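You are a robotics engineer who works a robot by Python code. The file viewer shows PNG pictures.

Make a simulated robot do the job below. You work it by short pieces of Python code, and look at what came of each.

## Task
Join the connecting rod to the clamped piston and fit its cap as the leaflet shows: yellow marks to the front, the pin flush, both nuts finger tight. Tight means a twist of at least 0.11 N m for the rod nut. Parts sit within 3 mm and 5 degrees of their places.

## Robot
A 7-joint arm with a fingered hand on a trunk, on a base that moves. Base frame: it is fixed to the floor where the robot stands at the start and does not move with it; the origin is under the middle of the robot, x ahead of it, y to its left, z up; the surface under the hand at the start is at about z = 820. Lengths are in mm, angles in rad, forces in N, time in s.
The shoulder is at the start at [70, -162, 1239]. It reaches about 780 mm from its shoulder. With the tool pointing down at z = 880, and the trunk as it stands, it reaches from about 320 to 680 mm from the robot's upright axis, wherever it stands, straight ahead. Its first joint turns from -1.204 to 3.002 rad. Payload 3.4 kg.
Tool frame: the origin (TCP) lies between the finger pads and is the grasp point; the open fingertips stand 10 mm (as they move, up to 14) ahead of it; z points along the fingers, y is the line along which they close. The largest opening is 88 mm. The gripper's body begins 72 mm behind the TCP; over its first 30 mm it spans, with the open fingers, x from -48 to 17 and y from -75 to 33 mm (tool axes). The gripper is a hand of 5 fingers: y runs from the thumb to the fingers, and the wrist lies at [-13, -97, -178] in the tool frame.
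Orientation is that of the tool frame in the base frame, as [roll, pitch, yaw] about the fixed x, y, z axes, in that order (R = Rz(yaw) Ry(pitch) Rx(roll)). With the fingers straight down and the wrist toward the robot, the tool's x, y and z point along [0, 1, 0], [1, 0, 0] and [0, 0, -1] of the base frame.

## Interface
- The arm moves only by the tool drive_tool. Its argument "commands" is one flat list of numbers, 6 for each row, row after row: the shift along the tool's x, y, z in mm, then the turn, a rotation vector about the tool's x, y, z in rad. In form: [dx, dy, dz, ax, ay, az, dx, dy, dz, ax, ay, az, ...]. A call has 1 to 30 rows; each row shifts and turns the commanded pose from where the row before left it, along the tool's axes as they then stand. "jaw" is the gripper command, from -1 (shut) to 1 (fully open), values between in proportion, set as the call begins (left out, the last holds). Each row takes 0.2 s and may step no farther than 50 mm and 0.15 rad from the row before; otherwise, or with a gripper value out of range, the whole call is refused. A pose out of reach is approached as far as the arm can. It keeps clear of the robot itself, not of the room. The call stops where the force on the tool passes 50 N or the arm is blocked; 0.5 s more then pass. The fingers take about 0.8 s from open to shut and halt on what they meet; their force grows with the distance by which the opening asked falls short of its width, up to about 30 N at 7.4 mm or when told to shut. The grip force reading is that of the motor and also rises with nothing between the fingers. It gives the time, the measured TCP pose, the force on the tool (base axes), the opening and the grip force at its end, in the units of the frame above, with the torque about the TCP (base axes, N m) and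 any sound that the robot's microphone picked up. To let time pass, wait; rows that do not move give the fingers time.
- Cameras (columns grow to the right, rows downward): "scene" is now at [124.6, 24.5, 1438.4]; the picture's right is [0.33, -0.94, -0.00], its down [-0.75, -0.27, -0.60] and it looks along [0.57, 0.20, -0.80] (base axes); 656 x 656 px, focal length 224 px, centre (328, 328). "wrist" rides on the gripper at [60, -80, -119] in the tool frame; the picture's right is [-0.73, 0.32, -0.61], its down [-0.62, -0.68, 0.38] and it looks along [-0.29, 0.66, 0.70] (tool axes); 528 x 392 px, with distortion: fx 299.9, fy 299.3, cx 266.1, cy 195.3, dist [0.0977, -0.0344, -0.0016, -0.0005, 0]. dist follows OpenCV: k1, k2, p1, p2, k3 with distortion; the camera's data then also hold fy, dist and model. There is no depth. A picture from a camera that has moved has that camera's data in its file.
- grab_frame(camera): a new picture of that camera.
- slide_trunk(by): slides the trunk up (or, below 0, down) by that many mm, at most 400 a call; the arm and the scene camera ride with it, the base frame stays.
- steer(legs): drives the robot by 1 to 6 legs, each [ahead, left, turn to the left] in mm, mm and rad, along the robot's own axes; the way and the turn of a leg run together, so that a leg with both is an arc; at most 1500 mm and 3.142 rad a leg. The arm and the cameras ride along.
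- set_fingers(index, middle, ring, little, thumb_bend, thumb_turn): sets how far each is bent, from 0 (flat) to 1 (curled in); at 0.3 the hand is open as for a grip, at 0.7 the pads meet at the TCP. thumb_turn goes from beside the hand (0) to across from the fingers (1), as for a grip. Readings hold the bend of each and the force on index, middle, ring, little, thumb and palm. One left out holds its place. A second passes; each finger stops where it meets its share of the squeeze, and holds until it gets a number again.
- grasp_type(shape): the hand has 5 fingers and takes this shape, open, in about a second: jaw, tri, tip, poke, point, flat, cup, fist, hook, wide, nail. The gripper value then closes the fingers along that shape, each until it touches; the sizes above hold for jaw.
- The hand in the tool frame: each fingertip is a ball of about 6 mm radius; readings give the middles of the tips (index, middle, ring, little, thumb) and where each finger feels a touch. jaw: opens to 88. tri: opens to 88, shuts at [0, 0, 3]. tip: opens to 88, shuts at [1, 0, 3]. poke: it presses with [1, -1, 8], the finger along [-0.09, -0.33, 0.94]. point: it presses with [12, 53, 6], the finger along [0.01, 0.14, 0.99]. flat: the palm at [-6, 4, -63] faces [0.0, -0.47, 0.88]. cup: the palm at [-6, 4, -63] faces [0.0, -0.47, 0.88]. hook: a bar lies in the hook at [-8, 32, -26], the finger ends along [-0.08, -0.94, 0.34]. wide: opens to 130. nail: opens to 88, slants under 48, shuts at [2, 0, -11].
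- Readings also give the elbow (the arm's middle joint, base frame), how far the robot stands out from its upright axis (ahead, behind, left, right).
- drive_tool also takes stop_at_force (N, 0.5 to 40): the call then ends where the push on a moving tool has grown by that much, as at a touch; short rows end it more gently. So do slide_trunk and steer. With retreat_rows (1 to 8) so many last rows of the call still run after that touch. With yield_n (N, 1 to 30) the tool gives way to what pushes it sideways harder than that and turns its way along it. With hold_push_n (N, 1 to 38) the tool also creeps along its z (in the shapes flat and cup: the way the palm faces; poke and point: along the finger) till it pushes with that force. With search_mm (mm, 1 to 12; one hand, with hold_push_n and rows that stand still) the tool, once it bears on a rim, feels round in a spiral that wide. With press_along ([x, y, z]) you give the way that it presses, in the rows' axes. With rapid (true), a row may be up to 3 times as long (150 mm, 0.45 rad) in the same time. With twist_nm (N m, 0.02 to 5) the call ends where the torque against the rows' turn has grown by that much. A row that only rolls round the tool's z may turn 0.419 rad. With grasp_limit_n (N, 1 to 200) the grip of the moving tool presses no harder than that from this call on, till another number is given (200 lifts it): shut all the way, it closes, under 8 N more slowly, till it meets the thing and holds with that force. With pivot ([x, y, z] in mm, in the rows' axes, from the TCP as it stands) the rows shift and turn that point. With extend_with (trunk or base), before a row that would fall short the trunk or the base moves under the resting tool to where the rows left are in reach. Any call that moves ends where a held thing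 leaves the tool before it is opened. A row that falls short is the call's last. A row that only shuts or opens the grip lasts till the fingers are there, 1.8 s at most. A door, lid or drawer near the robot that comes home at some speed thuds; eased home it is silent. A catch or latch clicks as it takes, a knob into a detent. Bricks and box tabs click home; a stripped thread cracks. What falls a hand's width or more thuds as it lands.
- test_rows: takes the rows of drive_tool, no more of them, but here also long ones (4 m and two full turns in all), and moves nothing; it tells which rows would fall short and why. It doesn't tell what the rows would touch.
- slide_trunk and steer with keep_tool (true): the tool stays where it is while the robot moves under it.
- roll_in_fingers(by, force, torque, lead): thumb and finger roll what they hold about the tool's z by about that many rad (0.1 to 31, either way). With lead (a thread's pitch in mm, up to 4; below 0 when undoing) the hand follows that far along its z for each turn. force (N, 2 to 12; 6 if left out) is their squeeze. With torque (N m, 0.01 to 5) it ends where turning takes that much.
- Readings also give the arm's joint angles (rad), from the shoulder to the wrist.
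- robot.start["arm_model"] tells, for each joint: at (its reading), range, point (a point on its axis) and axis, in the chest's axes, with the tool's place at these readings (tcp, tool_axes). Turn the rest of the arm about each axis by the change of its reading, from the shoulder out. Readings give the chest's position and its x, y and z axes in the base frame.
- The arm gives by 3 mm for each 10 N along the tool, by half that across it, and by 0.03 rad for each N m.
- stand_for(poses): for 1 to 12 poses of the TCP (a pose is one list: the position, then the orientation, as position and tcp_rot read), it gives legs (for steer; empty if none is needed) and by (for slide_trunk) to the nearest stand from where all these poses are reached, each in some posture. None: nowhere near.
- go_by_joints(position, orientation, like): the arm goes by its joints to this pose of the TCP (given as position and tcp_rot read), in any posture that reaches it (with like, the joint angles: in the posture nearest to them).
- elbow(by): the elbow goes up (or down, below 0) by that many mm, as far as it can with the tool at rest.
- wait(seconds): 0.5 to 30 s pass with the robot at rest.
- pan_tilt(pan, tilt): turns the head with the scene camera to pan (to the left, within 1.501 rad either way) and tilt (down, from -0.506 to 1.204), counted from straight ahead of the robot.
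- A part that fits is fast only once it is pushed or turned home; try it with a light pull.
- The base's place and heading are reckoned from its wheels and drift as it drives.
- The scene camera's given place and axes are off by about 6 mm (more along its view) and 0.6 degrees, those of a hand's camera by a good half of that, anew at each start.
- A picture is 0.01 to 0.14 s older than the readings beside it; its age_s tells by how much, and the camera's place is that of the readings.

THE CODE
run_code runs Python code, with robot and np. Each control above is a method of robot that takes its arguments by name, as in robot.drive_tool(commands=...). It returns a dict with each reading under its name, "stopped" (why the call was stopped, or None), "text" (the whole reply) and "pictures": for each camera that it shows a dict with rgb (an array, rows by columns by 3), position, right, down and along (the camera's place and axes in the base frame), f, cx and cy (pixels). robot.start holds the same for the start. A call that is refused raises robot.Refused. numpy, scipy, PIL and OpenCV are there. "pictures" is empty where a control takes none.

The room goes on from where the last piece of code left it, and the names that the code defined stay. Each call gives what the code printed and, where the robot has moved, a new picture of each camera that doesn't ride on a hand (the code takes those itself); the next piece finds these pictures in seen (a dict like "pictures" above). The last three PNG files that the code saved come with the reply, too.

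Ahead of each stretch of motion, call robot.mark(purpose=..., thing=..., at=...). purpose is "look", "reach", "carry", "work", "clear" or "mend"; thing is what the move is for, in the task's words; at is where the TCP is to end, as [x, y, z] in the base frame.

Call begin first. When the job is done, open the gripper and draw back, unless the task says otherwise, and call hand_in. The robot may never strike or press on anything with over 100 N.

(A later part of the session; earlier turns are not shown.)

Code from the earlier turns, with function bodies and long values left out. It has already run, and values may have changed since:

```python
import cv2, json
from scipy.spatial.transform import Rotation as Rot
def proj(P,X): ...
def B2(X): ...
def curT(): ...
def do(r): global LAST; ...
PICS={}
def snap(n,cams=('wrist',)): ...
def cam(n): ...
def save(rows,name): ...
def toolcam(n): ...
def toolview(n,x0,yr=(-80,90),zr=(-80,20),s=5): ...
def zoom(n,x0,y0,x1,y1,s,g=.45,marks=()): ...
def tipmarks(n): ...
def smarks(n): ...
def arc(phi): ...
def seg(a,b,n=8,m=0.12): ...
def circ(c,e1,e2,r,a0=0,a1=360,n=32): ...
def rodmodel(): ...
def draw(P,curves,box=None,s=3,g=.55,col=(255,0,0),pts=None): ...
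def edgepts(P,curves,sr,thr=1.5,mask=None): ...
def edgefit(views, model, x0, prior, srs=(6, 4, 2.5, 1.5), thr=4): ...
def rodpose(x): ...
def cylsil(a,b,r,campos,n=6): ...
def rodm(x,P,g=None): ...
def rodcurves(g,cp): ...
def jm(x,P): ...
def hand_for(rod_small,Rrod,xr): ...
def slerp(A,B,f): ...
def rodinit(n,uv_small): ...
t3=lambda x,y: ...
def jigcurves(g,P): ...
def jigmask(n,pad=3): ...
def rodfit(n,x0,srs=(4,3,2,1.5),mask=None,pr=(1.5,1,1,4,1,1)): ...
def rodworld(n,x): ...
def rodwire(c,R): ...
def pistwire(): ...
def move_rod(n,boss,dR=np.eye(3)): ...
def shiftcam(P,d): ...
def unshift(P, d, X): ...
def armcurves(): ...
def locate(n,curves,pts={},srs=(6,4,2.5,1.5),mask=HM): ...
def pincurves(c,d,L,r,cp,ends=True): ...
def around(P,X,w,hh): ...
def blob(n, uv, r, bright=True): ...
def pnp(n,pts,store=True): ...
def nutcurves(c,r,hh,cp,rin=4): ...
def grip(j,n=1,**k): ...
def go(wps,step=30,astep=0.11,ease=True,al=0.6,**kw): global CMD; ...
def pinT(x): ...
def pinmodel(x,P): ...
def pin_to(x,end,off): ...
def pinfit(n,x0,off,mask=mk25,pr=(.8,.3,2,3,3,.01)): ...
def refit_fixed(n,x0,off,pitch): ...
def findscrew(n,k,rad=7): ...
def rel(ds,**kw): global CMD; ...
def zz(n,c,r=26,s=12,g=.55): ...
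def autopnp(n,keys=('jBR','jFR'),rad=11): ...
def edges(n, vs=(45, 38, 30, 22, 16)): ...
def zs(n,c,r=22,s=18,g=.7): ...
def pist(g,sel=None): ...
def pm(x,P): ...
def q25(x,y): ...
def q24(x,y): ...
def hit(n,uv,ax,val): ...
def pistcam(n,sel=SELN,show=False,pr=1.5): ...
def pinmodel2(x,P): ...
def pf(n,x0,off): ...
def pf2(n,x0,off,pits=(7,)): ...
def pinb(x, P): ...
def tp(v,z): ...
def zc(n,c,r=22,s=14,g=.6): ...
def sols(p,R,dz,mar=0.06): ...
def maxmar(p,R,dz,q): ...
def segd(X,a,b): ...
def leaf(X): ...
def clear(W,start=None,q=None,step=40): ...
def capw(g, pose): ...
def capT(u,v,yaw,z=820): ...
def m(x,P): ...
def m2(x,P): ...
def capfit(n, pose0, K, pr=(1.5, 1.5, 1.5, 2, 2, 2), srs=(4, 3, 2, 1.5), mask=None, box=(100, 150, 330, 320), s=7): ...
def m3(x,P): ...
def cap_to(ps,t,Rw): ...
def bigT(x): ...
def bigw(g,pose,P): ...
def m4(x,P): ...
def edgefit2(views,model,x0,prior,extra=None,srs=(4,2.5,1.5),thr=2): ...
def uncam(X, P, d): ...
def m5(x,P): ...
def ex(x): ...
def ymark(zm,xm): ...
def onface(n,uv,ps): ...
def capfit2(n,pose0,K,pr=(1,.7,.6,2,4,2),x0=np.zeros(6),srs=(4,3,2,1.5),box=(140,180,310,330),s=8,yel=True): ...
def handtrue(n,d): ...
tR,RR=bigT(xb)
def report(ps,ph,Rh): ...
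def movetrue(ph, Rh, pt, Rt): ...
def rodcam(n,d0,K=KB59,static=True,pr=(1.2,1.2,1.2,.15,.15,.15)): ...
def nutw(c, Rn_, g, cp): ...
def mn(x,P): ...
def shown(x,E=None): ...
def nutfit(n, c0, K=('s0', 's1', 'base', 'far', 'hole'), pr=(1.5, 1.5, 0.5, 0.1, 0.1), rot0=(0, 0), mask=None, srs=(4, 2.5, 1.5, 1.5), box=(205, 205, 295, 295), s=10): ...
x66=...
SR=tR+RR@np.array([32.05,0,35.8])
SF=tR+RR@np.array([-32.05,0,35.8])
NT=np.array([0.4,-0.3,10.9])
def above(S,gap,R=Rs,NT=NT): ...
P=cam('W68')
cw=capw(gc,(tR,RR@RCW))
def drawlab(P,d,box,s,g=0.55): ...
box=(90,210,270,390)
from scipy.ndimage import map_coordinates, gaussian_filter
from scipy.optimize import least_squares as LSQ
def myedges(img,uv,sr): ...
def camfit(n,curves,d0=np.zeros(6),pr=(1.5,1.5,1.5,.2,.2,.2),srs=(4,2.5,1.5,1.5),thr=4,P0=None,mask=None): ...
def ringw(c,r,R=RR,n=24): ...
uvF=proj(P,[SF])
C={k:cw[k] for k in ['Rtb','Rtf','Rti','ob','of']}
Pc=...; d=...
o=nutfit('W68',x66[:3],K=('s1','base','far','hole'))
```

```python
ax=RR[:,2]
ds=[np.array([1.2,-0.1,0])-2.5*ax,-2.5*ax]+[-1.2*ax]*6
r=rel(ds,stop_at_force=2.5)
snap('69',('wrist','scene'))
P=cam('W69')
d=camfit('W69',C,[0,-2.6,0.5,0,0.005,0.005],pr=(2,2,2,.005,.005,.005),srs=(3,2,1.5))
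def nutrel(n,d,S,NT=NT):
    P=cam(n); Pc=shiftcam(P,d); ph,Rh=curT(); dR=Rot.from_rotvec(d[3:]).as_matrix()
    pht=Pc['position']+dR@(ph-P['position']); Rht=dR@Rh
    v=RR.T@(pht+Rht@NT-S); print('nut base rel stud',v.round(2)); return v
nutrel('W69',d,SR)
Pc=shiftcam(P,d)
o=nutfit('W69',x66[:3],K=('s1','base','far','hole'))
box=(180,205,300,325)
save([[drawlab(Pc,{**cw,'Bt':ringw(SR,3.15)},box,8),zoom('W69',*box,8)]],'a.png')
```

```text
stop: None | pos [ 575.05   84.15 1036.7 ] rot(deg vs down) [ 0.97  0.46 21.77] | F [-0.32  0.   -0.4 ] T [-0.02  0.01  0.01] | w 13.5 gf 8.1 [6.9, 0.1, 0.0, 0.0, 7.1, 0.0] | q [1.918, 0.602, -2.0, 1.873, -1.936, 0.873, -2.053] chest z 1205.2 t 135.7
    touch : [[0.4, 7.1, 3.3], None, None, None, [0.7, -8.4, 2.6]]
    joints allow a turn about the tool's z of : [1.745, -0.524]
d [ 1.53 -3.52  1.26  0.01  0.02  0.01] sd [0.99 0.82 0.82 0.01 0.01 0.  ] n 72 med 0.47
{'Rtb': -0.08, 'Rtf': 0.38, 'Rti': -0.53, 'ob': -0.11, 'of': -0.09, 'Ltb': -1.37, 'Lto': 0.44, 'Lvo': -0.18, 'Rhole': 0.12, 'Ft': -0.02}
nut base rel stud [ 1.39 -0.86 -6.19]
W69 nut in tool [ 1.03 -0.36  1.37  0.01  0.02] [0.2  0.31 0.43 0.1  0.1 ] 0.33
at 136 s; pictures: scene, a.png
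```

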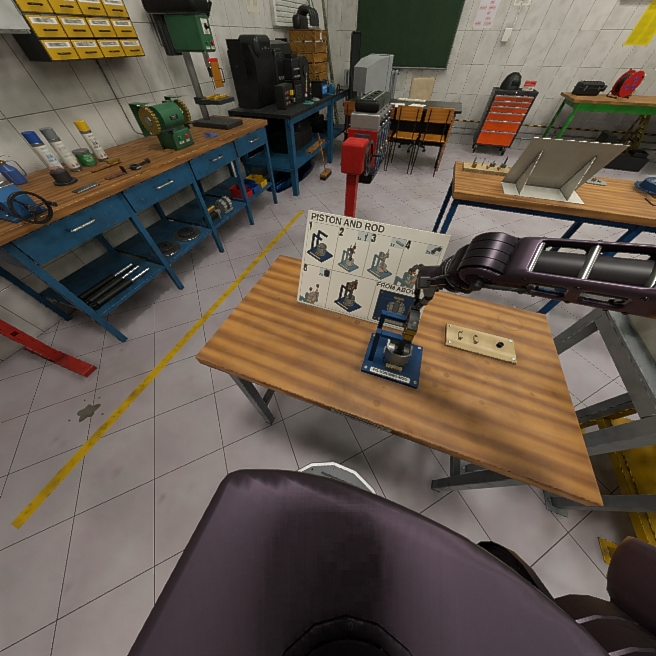

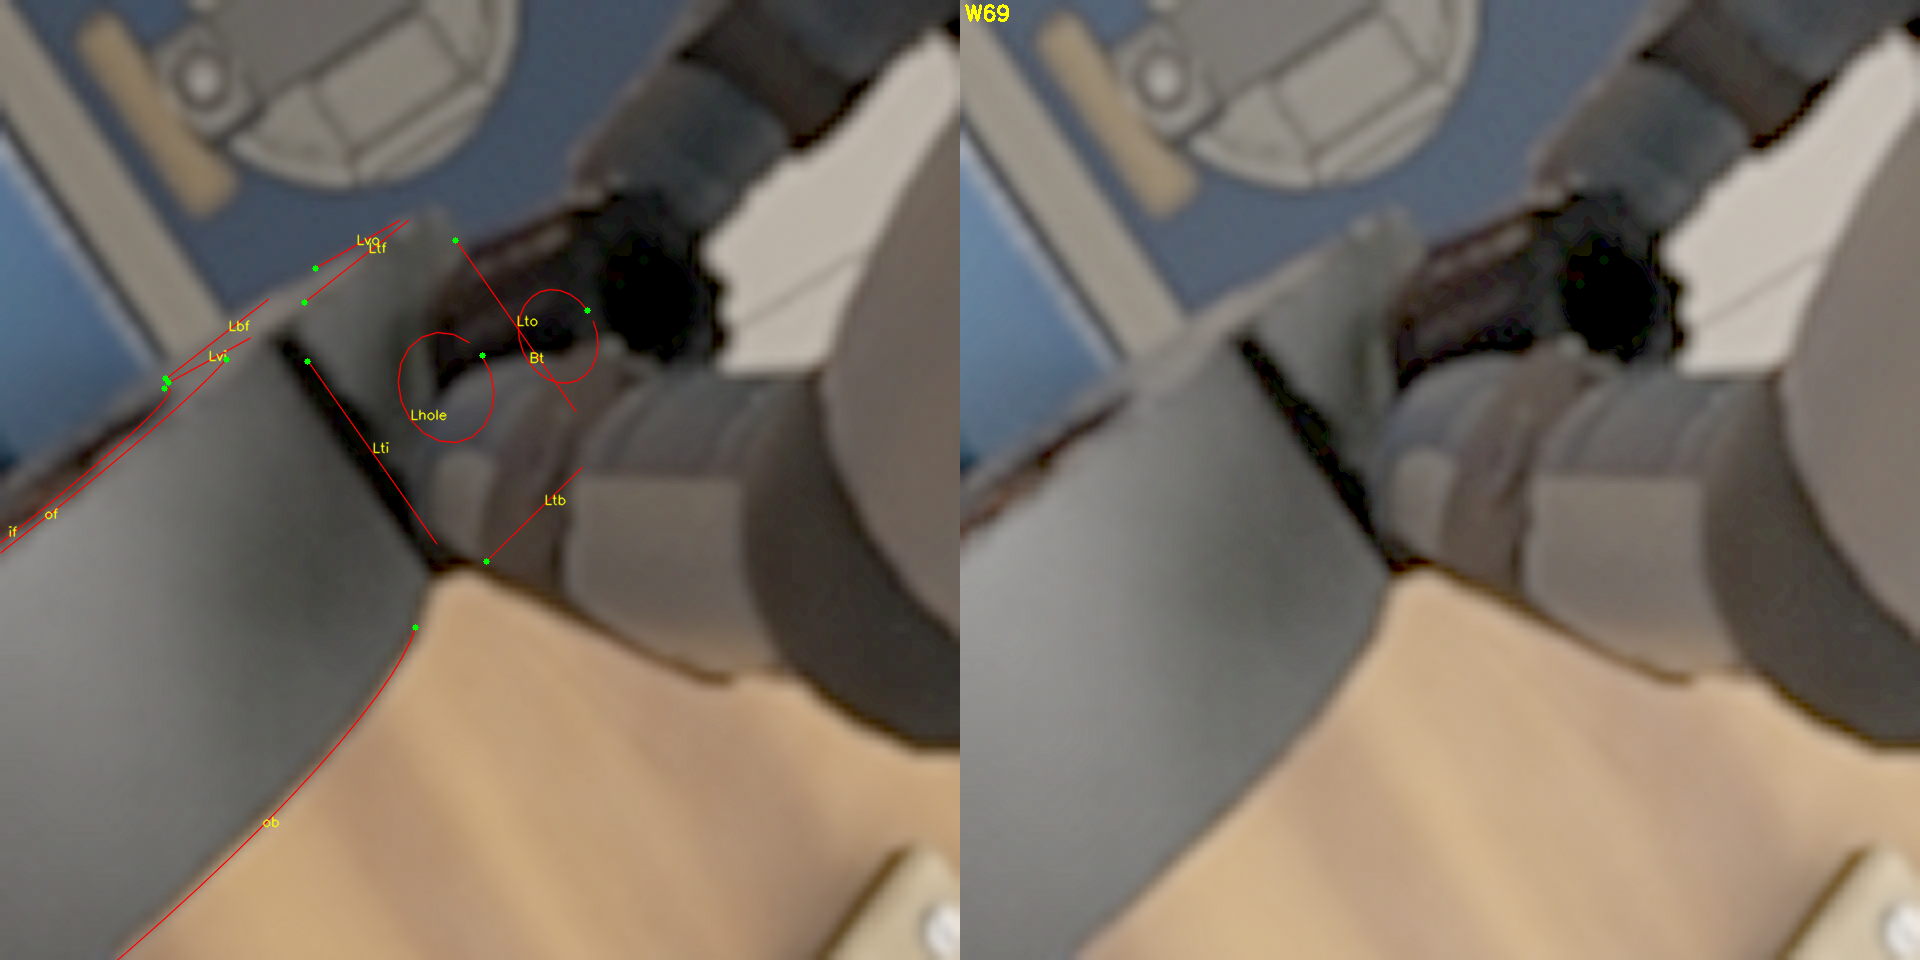

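```python
C2={k:v for k,v in C.items() if k not in('Ltb',)}
C2['Lto']=cw['Lto'][:1].repeat(2,0)+np.array([[0,0,0],[0,-1.,0]])
d=camfit('W69',C2,[0,-2.6,0.5,0,0.005,0.005],pr=(2,2,2,.005,.005,.005),srs=(3,2,1.5))
nutrel('W69',d,SR); Pc=shiftcam(P,d)
box=(70,210,270,392)
save([[drawlab(Pc,{**cw,'Ft':C['Ft'],'Bt':ringw(SR,3.15)},box,5),zoom('W69',*box,5)]],'a.png')
```

```text
d [ 1.58 -2.89  1.4   0.    0.02  0.01] sd [0.85 0.65 0.79 0.   0.01 0.  ] n 70 med 0.43
{'Rtb': -0.03, 'Rtf': 0.32, 'Rti': -0.66, 'ob': -0.06, 'of': -0.12, 'Lto': 0.17, 'Lvo': -0.29, 'Rhole': -0.95, 'Ft': -0.31}
nut base rel stud [ 1.29 -0.84 -6.06]
at 136 s; pictures: a.png
```

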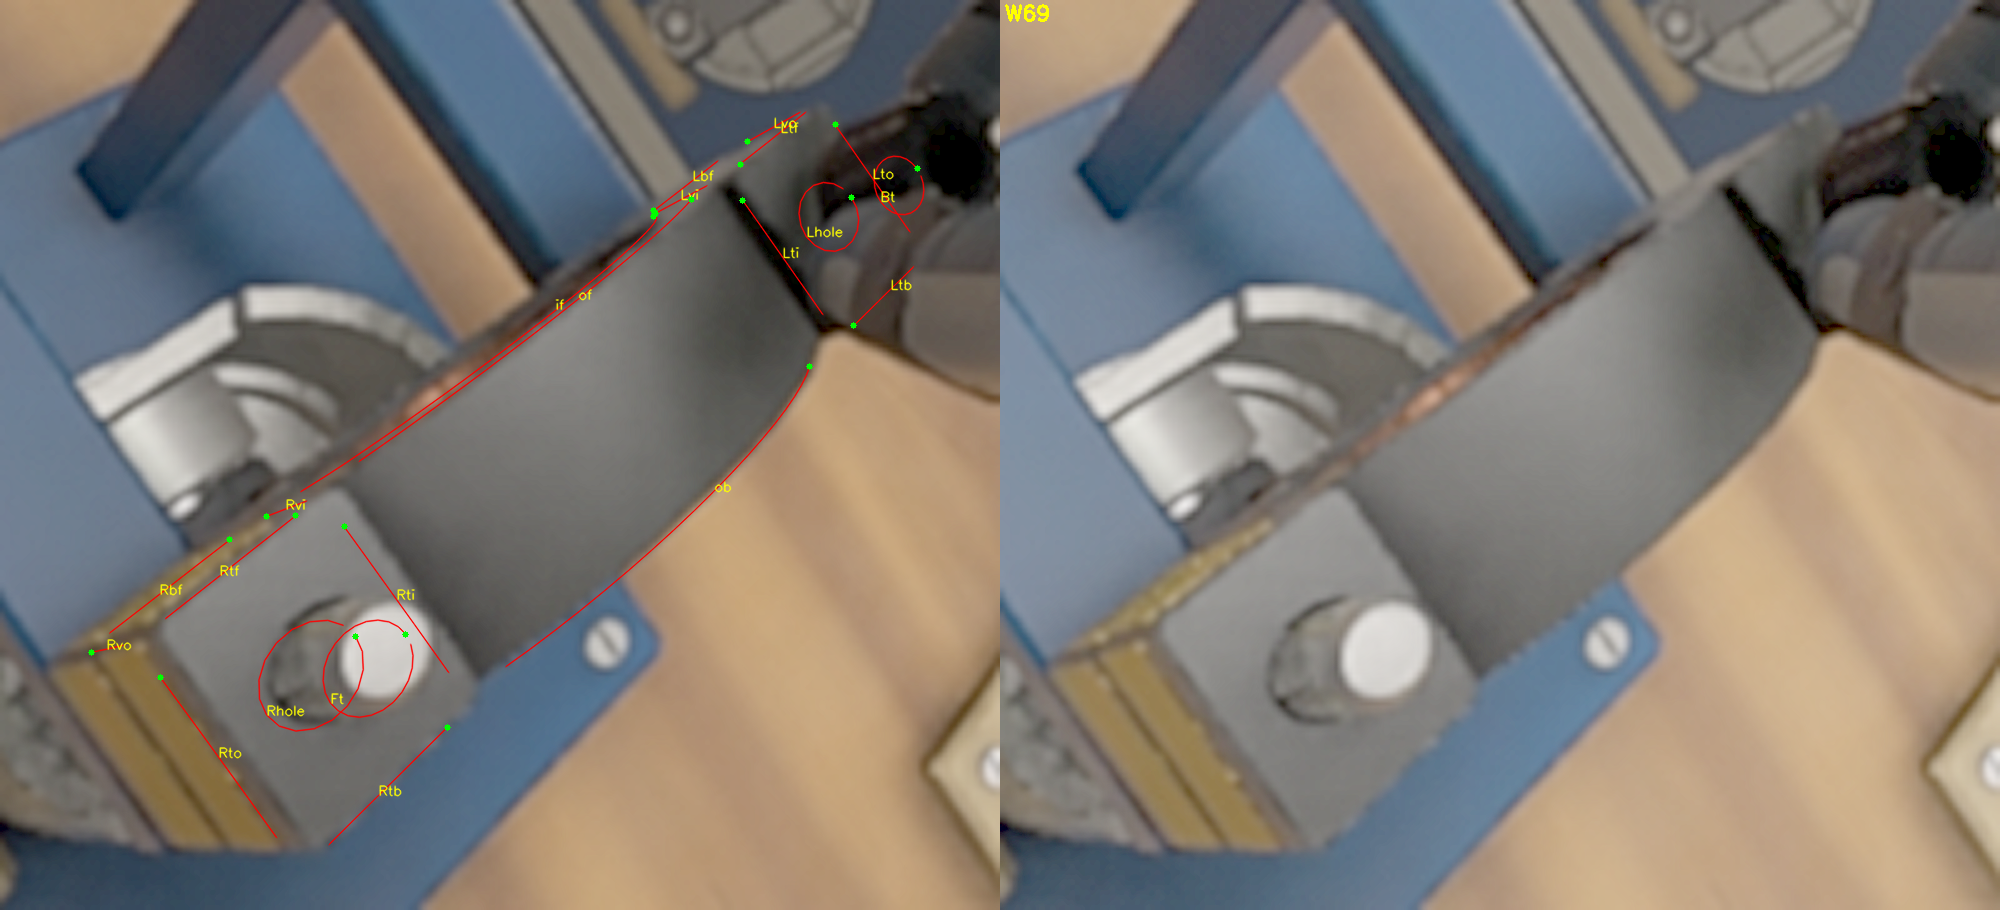

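```python
def coarse(n,X,uv,d0):
    P=cam(n); d0=np.array(d0,float)
    f=lambda t:np.r_[(proj(shiftcam(P,np.r_[t,d0[3:]]),X)-np.array(uv)).ravel(),(t-d0[:3])/3]
    return np.r_[LSQ(f,d0[:3]).x,d0[3:]]
d0=coarse('W69',[SF],[[147.1,339.5]],[-.3,-3,.9,0,.008,.008]); print(d0)
d=camfit('W69',C2,d0,pr=(2,2,2,.005,.005,.005),srs=(2,1.5,1.5))
nutrel('W69',d,SR); Pc=shiftcam(P,d)
save([[drawlab(Pc,{**cw,'Ft':C['Ft'],'Bt':ringw(SR,3.15)},box,5),zoom('W69',*box,5)]],'a.png')
```

```text
[-1.58 -2.64  0.5   0.    0.01  0.01]
d [-1.84 -3.74  1.81  0.01  0.01  0.01] sd [0.56 0.65 0.56 0.   0.   0.  ] n 92 med 0.2
{'Rtb': 0.19, 'Rtf': 0.0, 'Rti': 0.12, 'ob': 0.07, 'of': -0.01, 'Lto': -0.59, 'Lvo': 0.09, 'Rhole': -0.07, 'Ft': 0.2}
nut base rel stud [-0.45 -0.6  -4.61]
at 136 s; pictures: a.png
```

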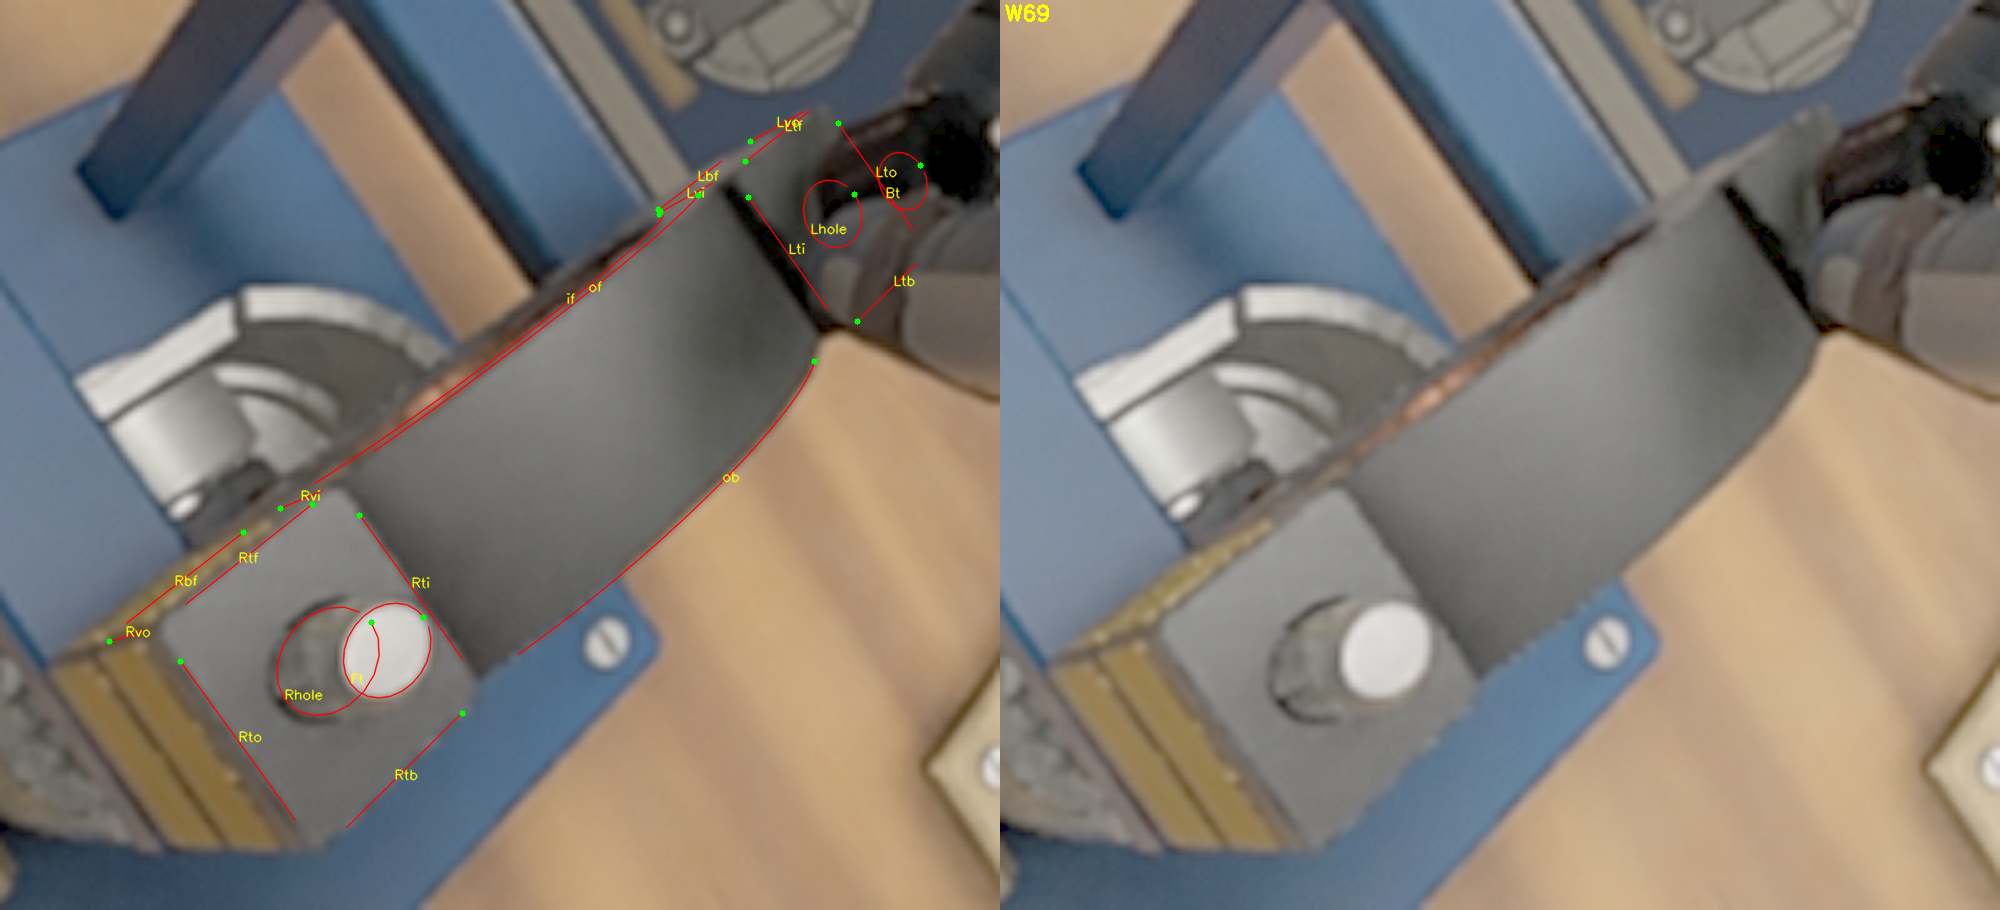

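```python
ds=[np.array([0.3,0.3,0])-1.0*ax]+[-1.0*ax]*9
r=rel(ds,stop_at_force=2.5)
snap('70',('wrist',))
P=cam('W70')
save([[zoom('W70',180,205,300,325,8),zoom('W70',70,210,270,392,960/182)[:960]]],'a.png')
```

```text
stop: stopped in row 6: the force on the tool changed by as much as was asked; the commanded pose now lies on the row's line, as far along as the tool got | pos [ 574.42   83.83 1034.5 ] rot(deg vs down) [ 0.99  0.34 21.77] | F [-1.52  0.2   1.9 ] T [-0.02 -0.02  0.02] | w 13.8 gf 8.0 [6.6, 0.0, 0.0, 0.0, 7.8, 0.0] | q [1.911, 0.6, -2.002, 1.871, -1.943, 0.871, -2.049] chest z 1206.4 t 137.4
    touch : [[1.2, 6.5, 4.2], None, None, None, [1.4, -9.0, 1.9]]
    joints allow a turn about the tool's z of : [1.745, -0.524]
    stopped in row 6 : the force on the tool changed by as much as was asked; the commanded pose now lies on the row's line, as far along as the tool got
at 137 s; pictures: scene
```

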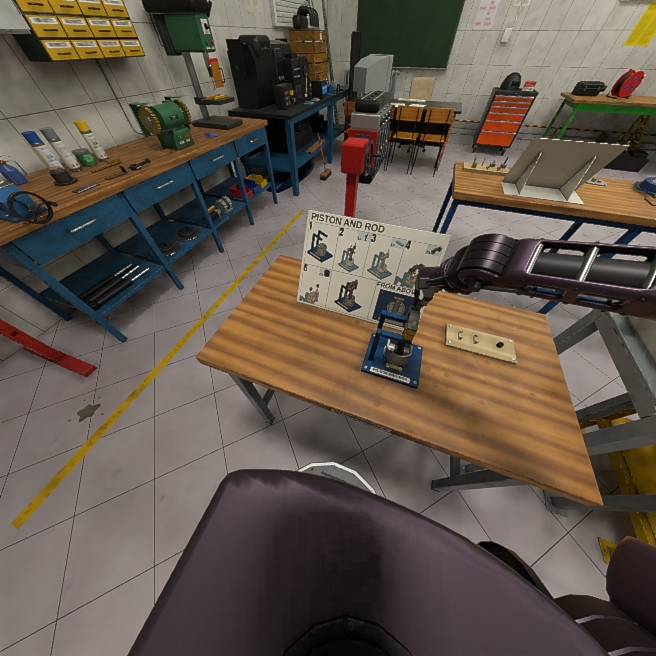

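```python
d0=coarse('W70',[SF],[[149.0,338]],d)
d=camfit('W70',C2,d0,pr=(2,2,2,.005,.005,.005),srs=(2.5,1.5,1.5))
nutrel('W70',d,SR); Pc=shiftcam(cam('W70'),d)
o=nutfit('W70',x66[:3],K=('s1','base','far','hole'))
save([[drawlab(Pc,{**cw,'Ft':C['Ft'],'Bt':ringw(SR,3.15)},box,5),zoom('W70',*box,5)]],'c70.png')
```

```text
d [-1.95 -4.39  0.74  0.01  0.    0.02] sd [0.45 0.62 0.51 0.   0.   0.  ] n 94 med 0.21
{'Rtb': 0.14, 'Rtf': 0.09, 'Rti': -0.03, 'ob': 0.04, 'of': -0.14, 'Lto': -0.37, 'Lvo': -0.14, 'Rhole': 0.2, 'Ft': 0.23}
nut base rel stud [-0.29 -0.51 -7.39]
W70 nut in tool [ 0.86 -0.02  1.59 -0.01  0.01] [0.2  0.31 0.42 0.1  0.1 ] 0.42
at 137 s; pictures: c70.png
```

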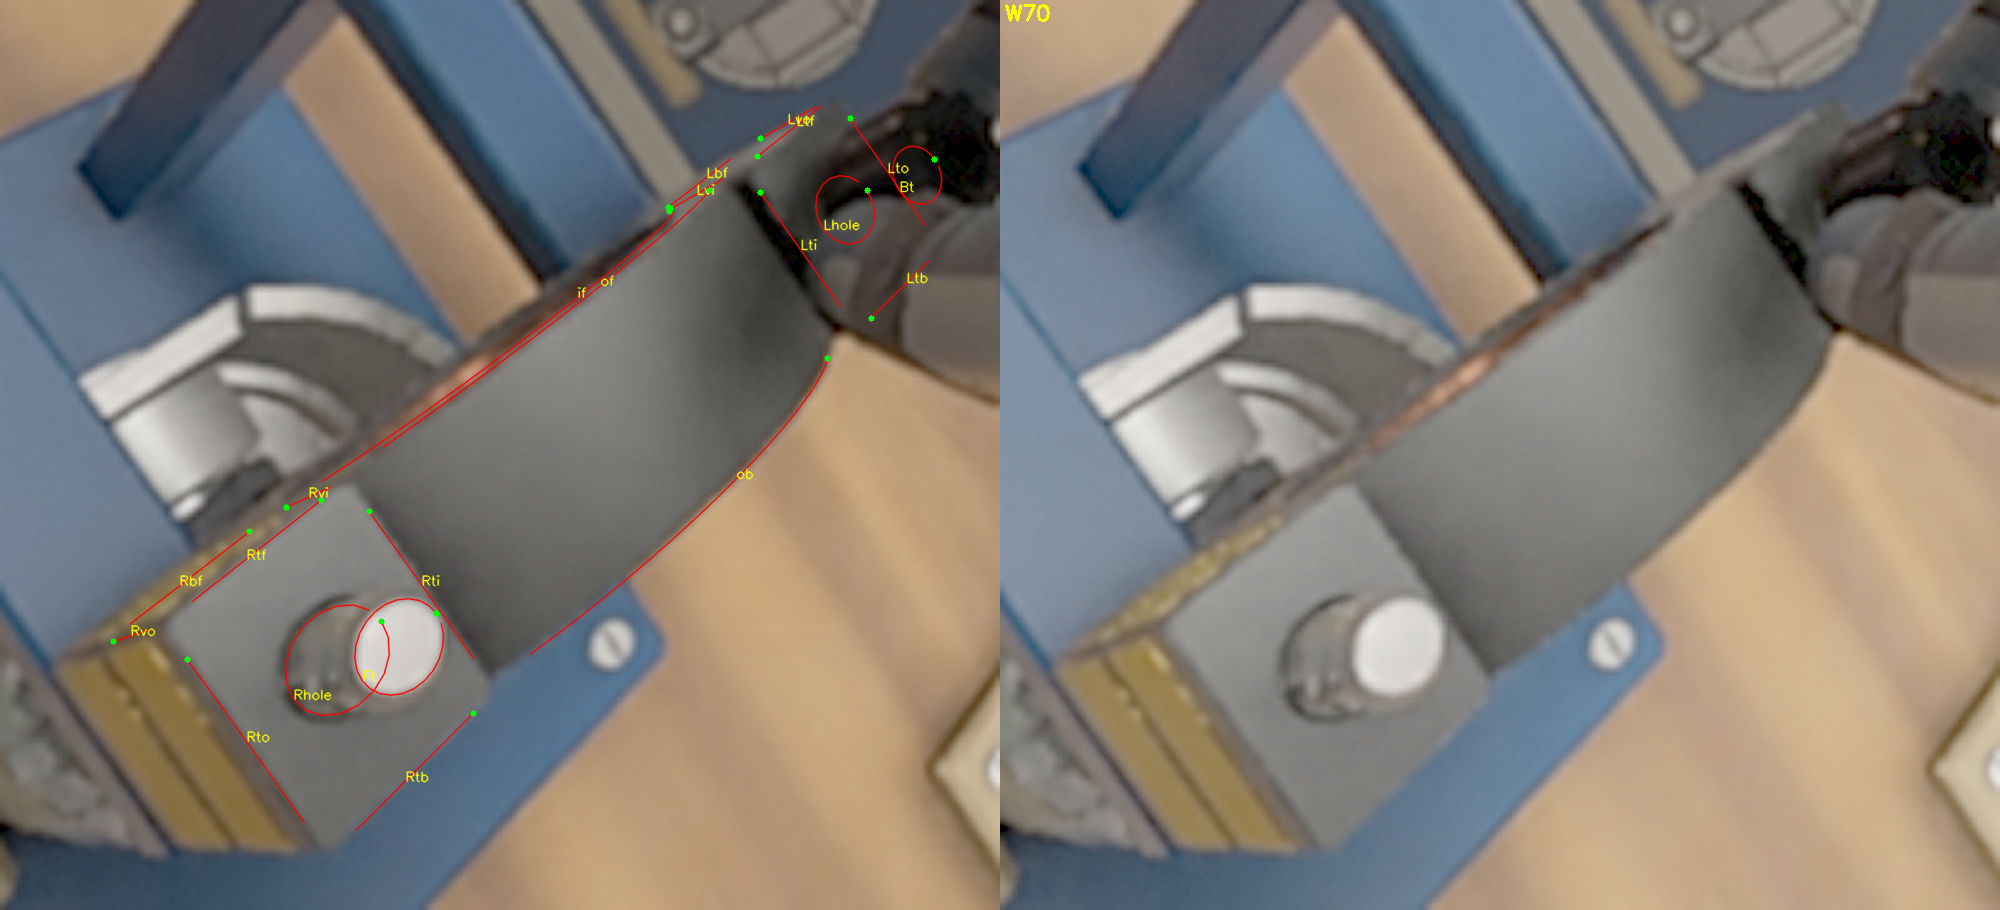

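```python
robot.mark(purpose='work',thing='rod nut',at=B2(curT()[0]-7*ax).tolist())
r=robot.roll_in_fingers(by=31,force=6,torque=0.15,lead=1.25)
do(r); print(r['text'])
snap('71',('wrist',))
save([[zoom('W70',180,205,300,325,8),zoom('W71',180,205,300,325,8)]],'c71.png')
```

```text
stop: None | pos [ 574.67   83.96 1030.7 ] rot(deg vs down) [ 0.97  0.46 21.77] | F [-0.16 -0.16  1.7 ] T [0.03 0.02 0.03] | w 23.8 gf 0.2 [0.0, 0.0, 0.1, 0.0, 0.7, 0.0] | q [1.902, 0.6, -2.004, 1.869, -1.957, 0.867, -2.044] chest z 1206.4 t 196.7
    touch : [None, None, None, None, [5.0, -19.0, 8.2]]
    fingers rolled : 22.148
    strokes : 30
clock: 196.7
position: [517.2, 264.2, 1030.7]
tcp_rot: [-3.137, -0.018, 2.278]
force: [-0.1, -0.2, 1.7]
wrist_torque: [0.02, 0.03, 0.03]
gripper_width: 23.8
finger_force: 0.2
shape: tip
bend: [0.62, 0.96, 0.98, 0.98, 0.59, 1.0]
finger forces: [0.0, 0.0, 0.1, 0.0, 0.7, 0.0]
fingertips: [[-0.3, 15.0, 2.9], [-6.6, -1.9, -43.3], [-21.3, -5.1, -49.4], [-30.3, -5.8, -54.3], [0.8, -16.6, 2.6]]
touch: [-, -, -, -, [5.0, -19.0, 8.2]]
joint angles: [1.902, 0.6, -2.004, 1.869, -1.957, 0.867, -2.044]
elbow: [407.7, -58.5, 1280.0]
trunk travel left (down, up): [-691.0, 249.0]
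robot x, y, heading: [-3.4, 136.8, 0.329]
stands out: [577.0, 261.0, 261.0, 386.0]
chest position: [-3.6, 133.6, 1206.4]
chest axes: [[0.9474, 0.3201, -0.0009], [-0.3201, 0.9474, 0.0013], [0.0013, -0.001, 1.0]]
head pan, tilt: [0.34, 0.922]
fingers rolled: 22.148
strokes: 30
at 197 s; pictures: scene, c71.png
```

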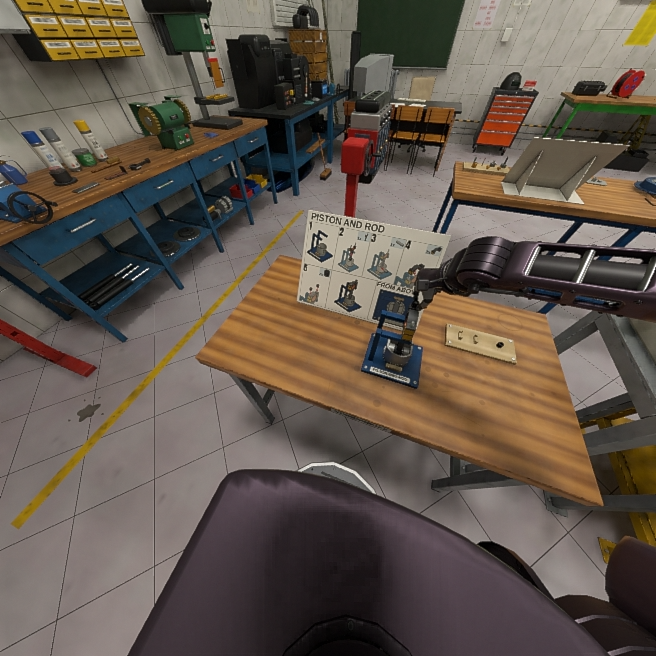

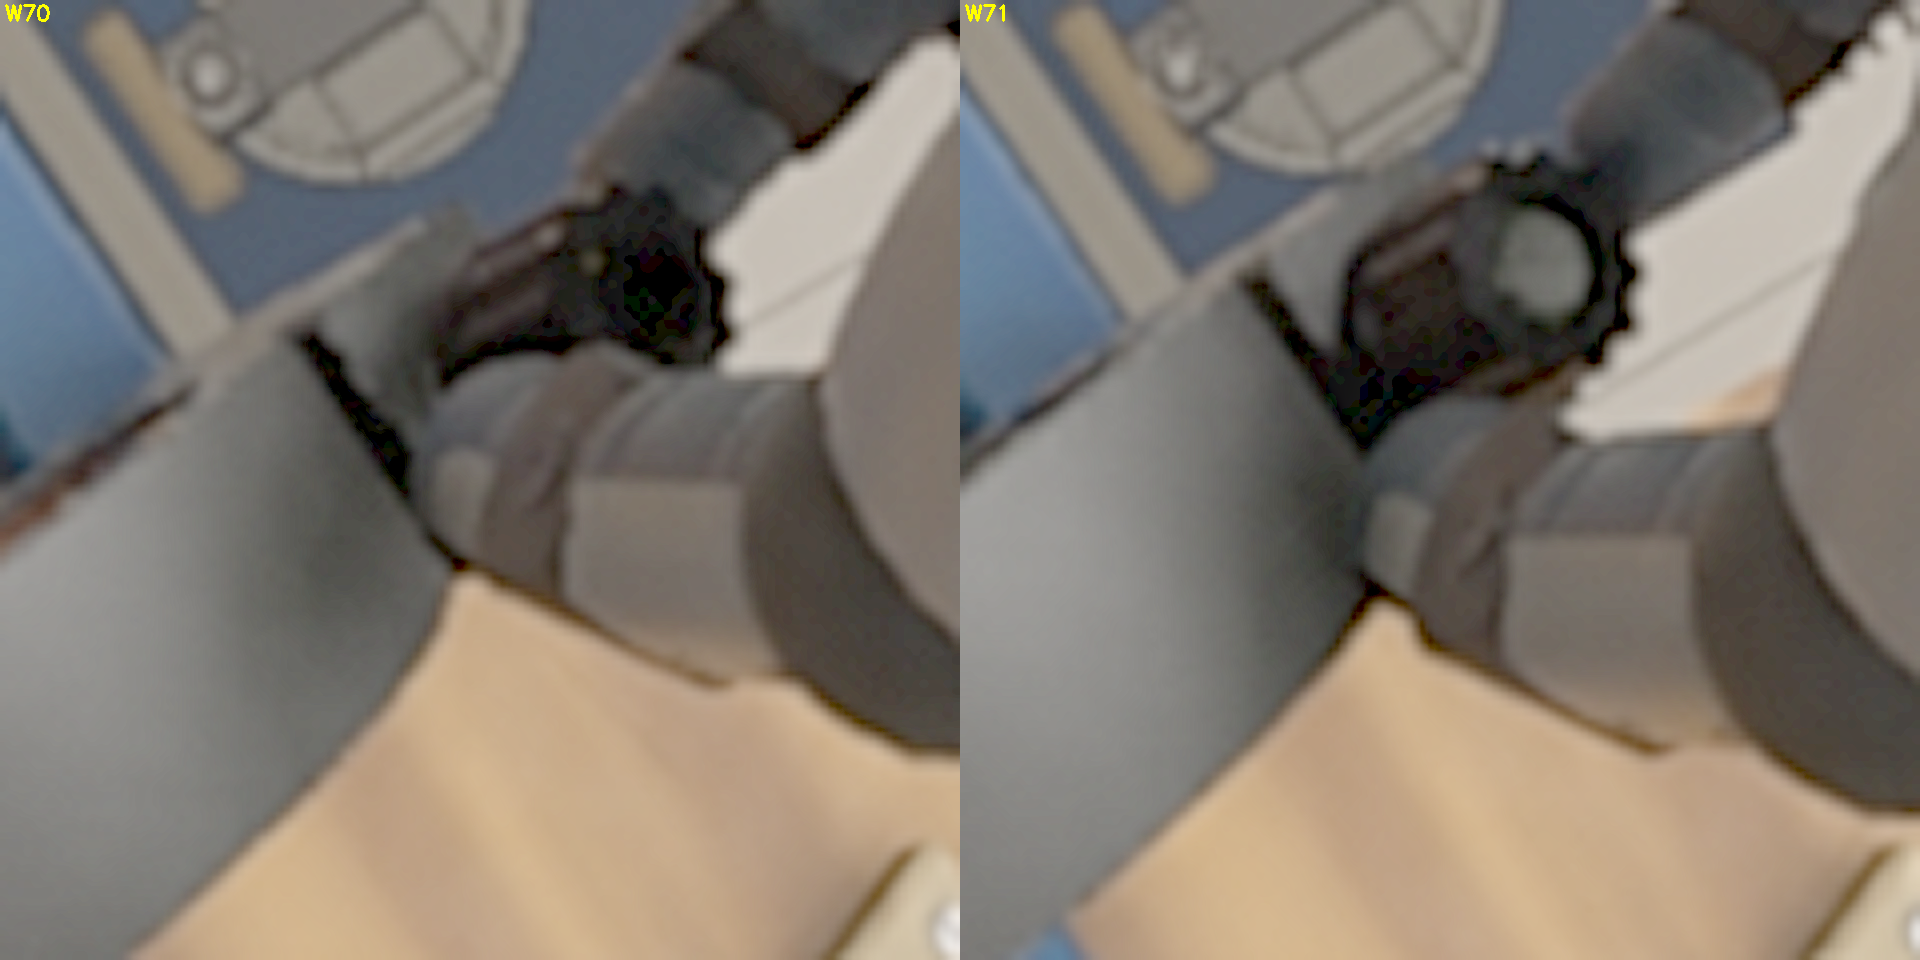

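```python
def tipblob(n,uv,r=14):
    im=PICS[n]['rgb'].astype(float).mean(2); x,y=map(int,uv)
    w=im[y-r:y+r+1,x-r:x+r+1]; t=(w.max()+np.median(w))/2+0.15*(w.max()-np.median(w))
    yy,xx=np.nonzero(w>t); return np.array([xx.mean()+x-r,yy.mean()+y-r])
P=cam('W71')
uv=tipblob('W71',proj(shiftcam(P,d),[SF])[0],18); print(uv)
d0=coarse('W71',[SF],[uv],d)
C3={k:v for k,v in C2.items() if k!='Lto'}
d=camfit('W71',C3,d0,pr=(2,2,2,.005,.005,.005),srs=(2.5,1.5,1.5))
nutrel('W71',d,SR); Pc=shiftcam(P,d)
BR=tR+RR@np.array([32.05,0,21.4]); BF=tR+RR@np.array([-32.05,0,21.4])
def nutcur(B,h): return [ringw(B+ax*h,7.6,n=48),ringw(B+ax*(h+13.5),7.6,n=48),ringw(B+ax*(h+13.5),3.8,n=48)]
bx=(210,205,290,285)
save([[draw(Pc,nutcur(BR,h)+[ringw(SR,3.15)],box=bx,s=8) for h in (0,1.5,3)],[zoom('W71',*bx,8),zoom('W71',*bx,8,g=0.3),drawlab(Pc,cw,bx,8)]],'c71b.png')
```

```text
[144.17 332.97]
d [ 0.86 -8.5   1.09  0.02  0.02  0.  ] sd [0.81 0.61 0.59 0.   0.01 0.  ] n 85 med 0.21
{'Rtb': 0.12, 'Rtf': 0.14, 'Rti': 0.66, 'ob': -0.02, 'of': -0.05, 'Lvo': 0.03, 'Rhole': 0.77, 'Ft': 0.2}
nut base rel stud [  0.7   -4.43 -12.2 ]
at 197 s; pictures: c71b.png
```

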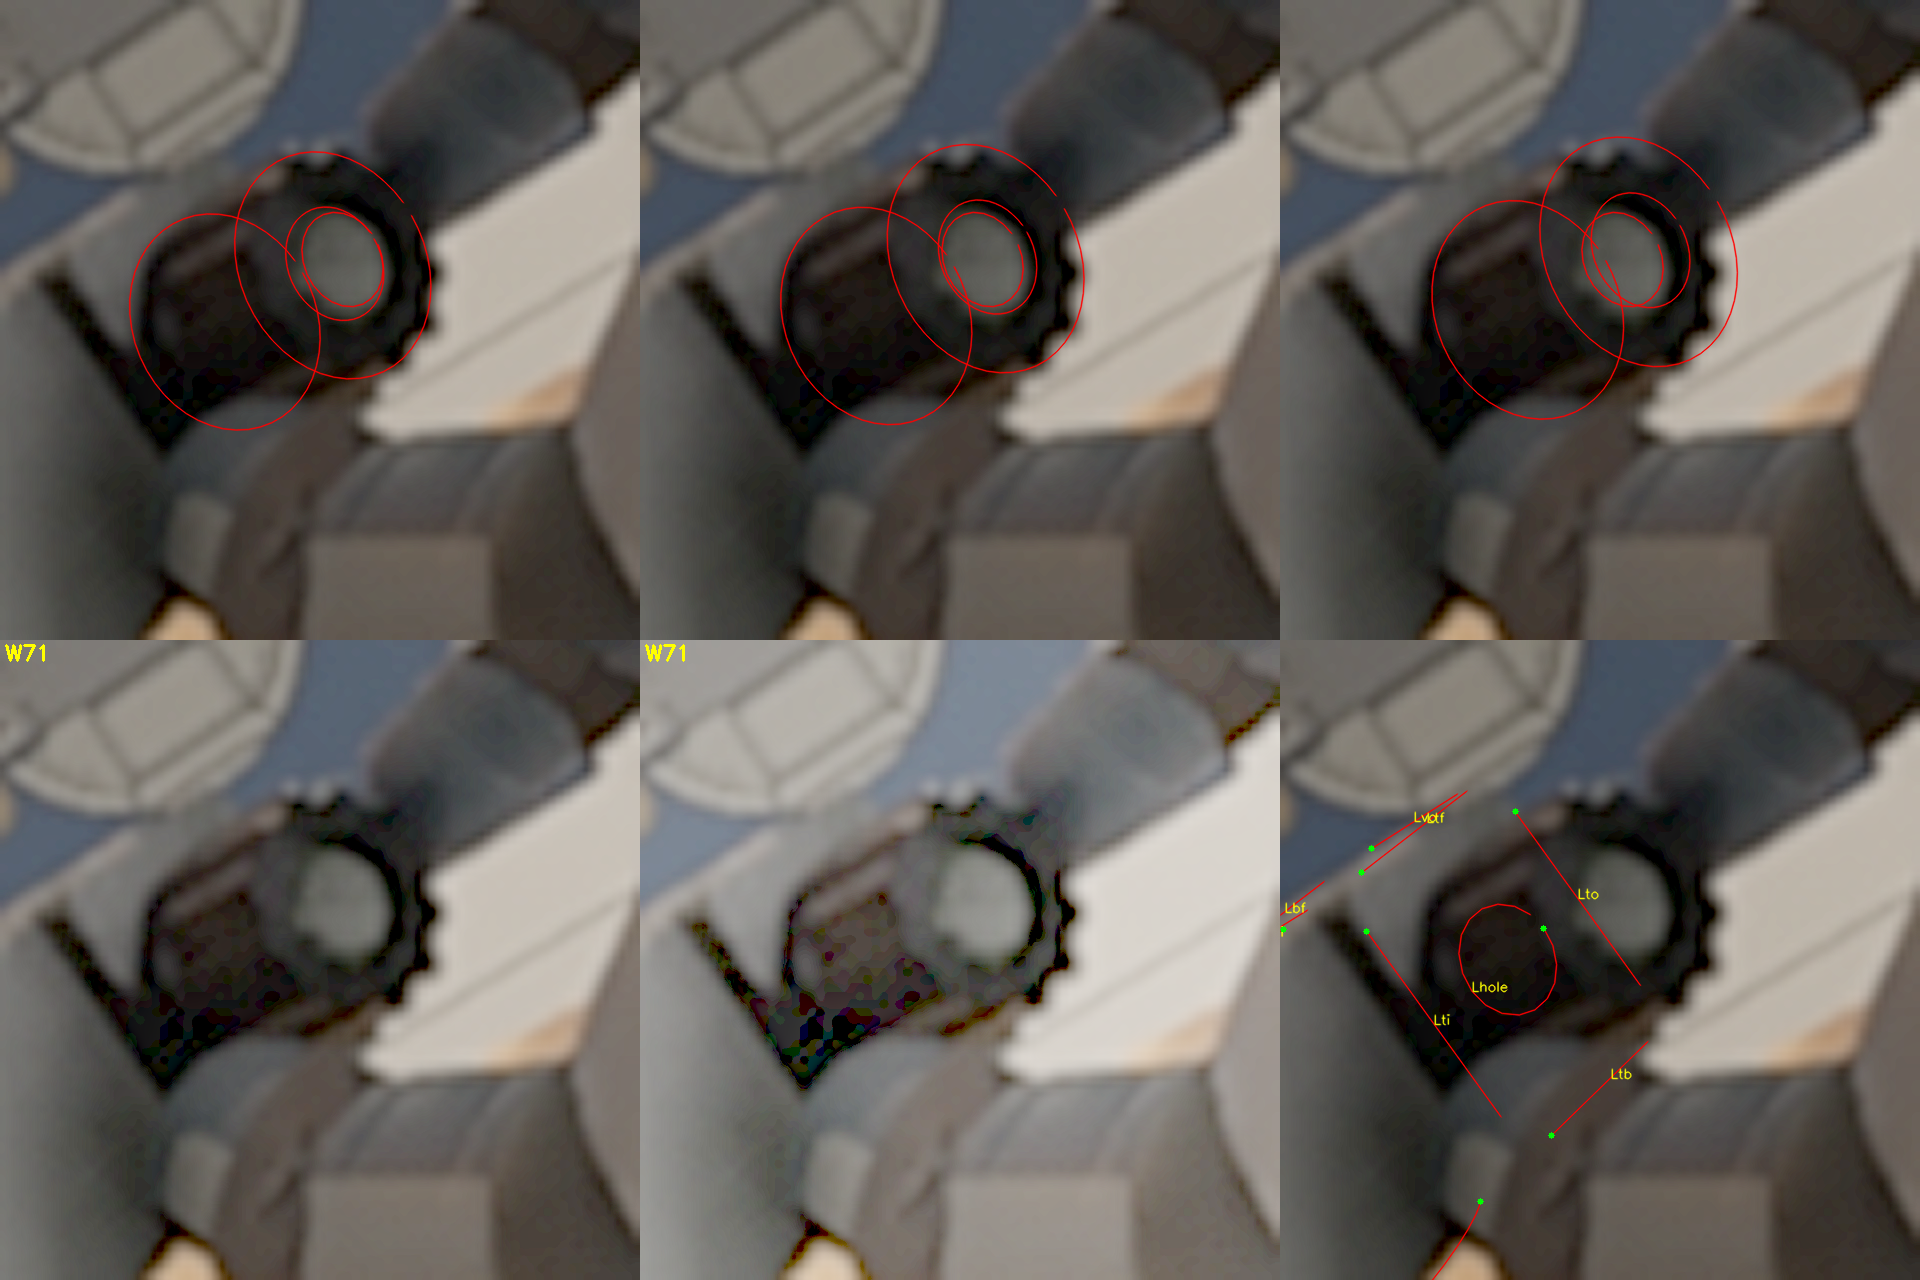

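```python
snap('71s',('scene',))
bx=(20,200,270,392)
save([[zoom('W70',*bx,4),zoom('W71',*bx,4)]],'c71c.png')
bx=(365,270,445,390)
save([[zoom('S67',*bx,8),zoom('S69',*bx,8),zoom('S71s',*bx,8)]],'c71d.png')
```

```text
at 197 s; pictures: c71c.png, c71d.png
```

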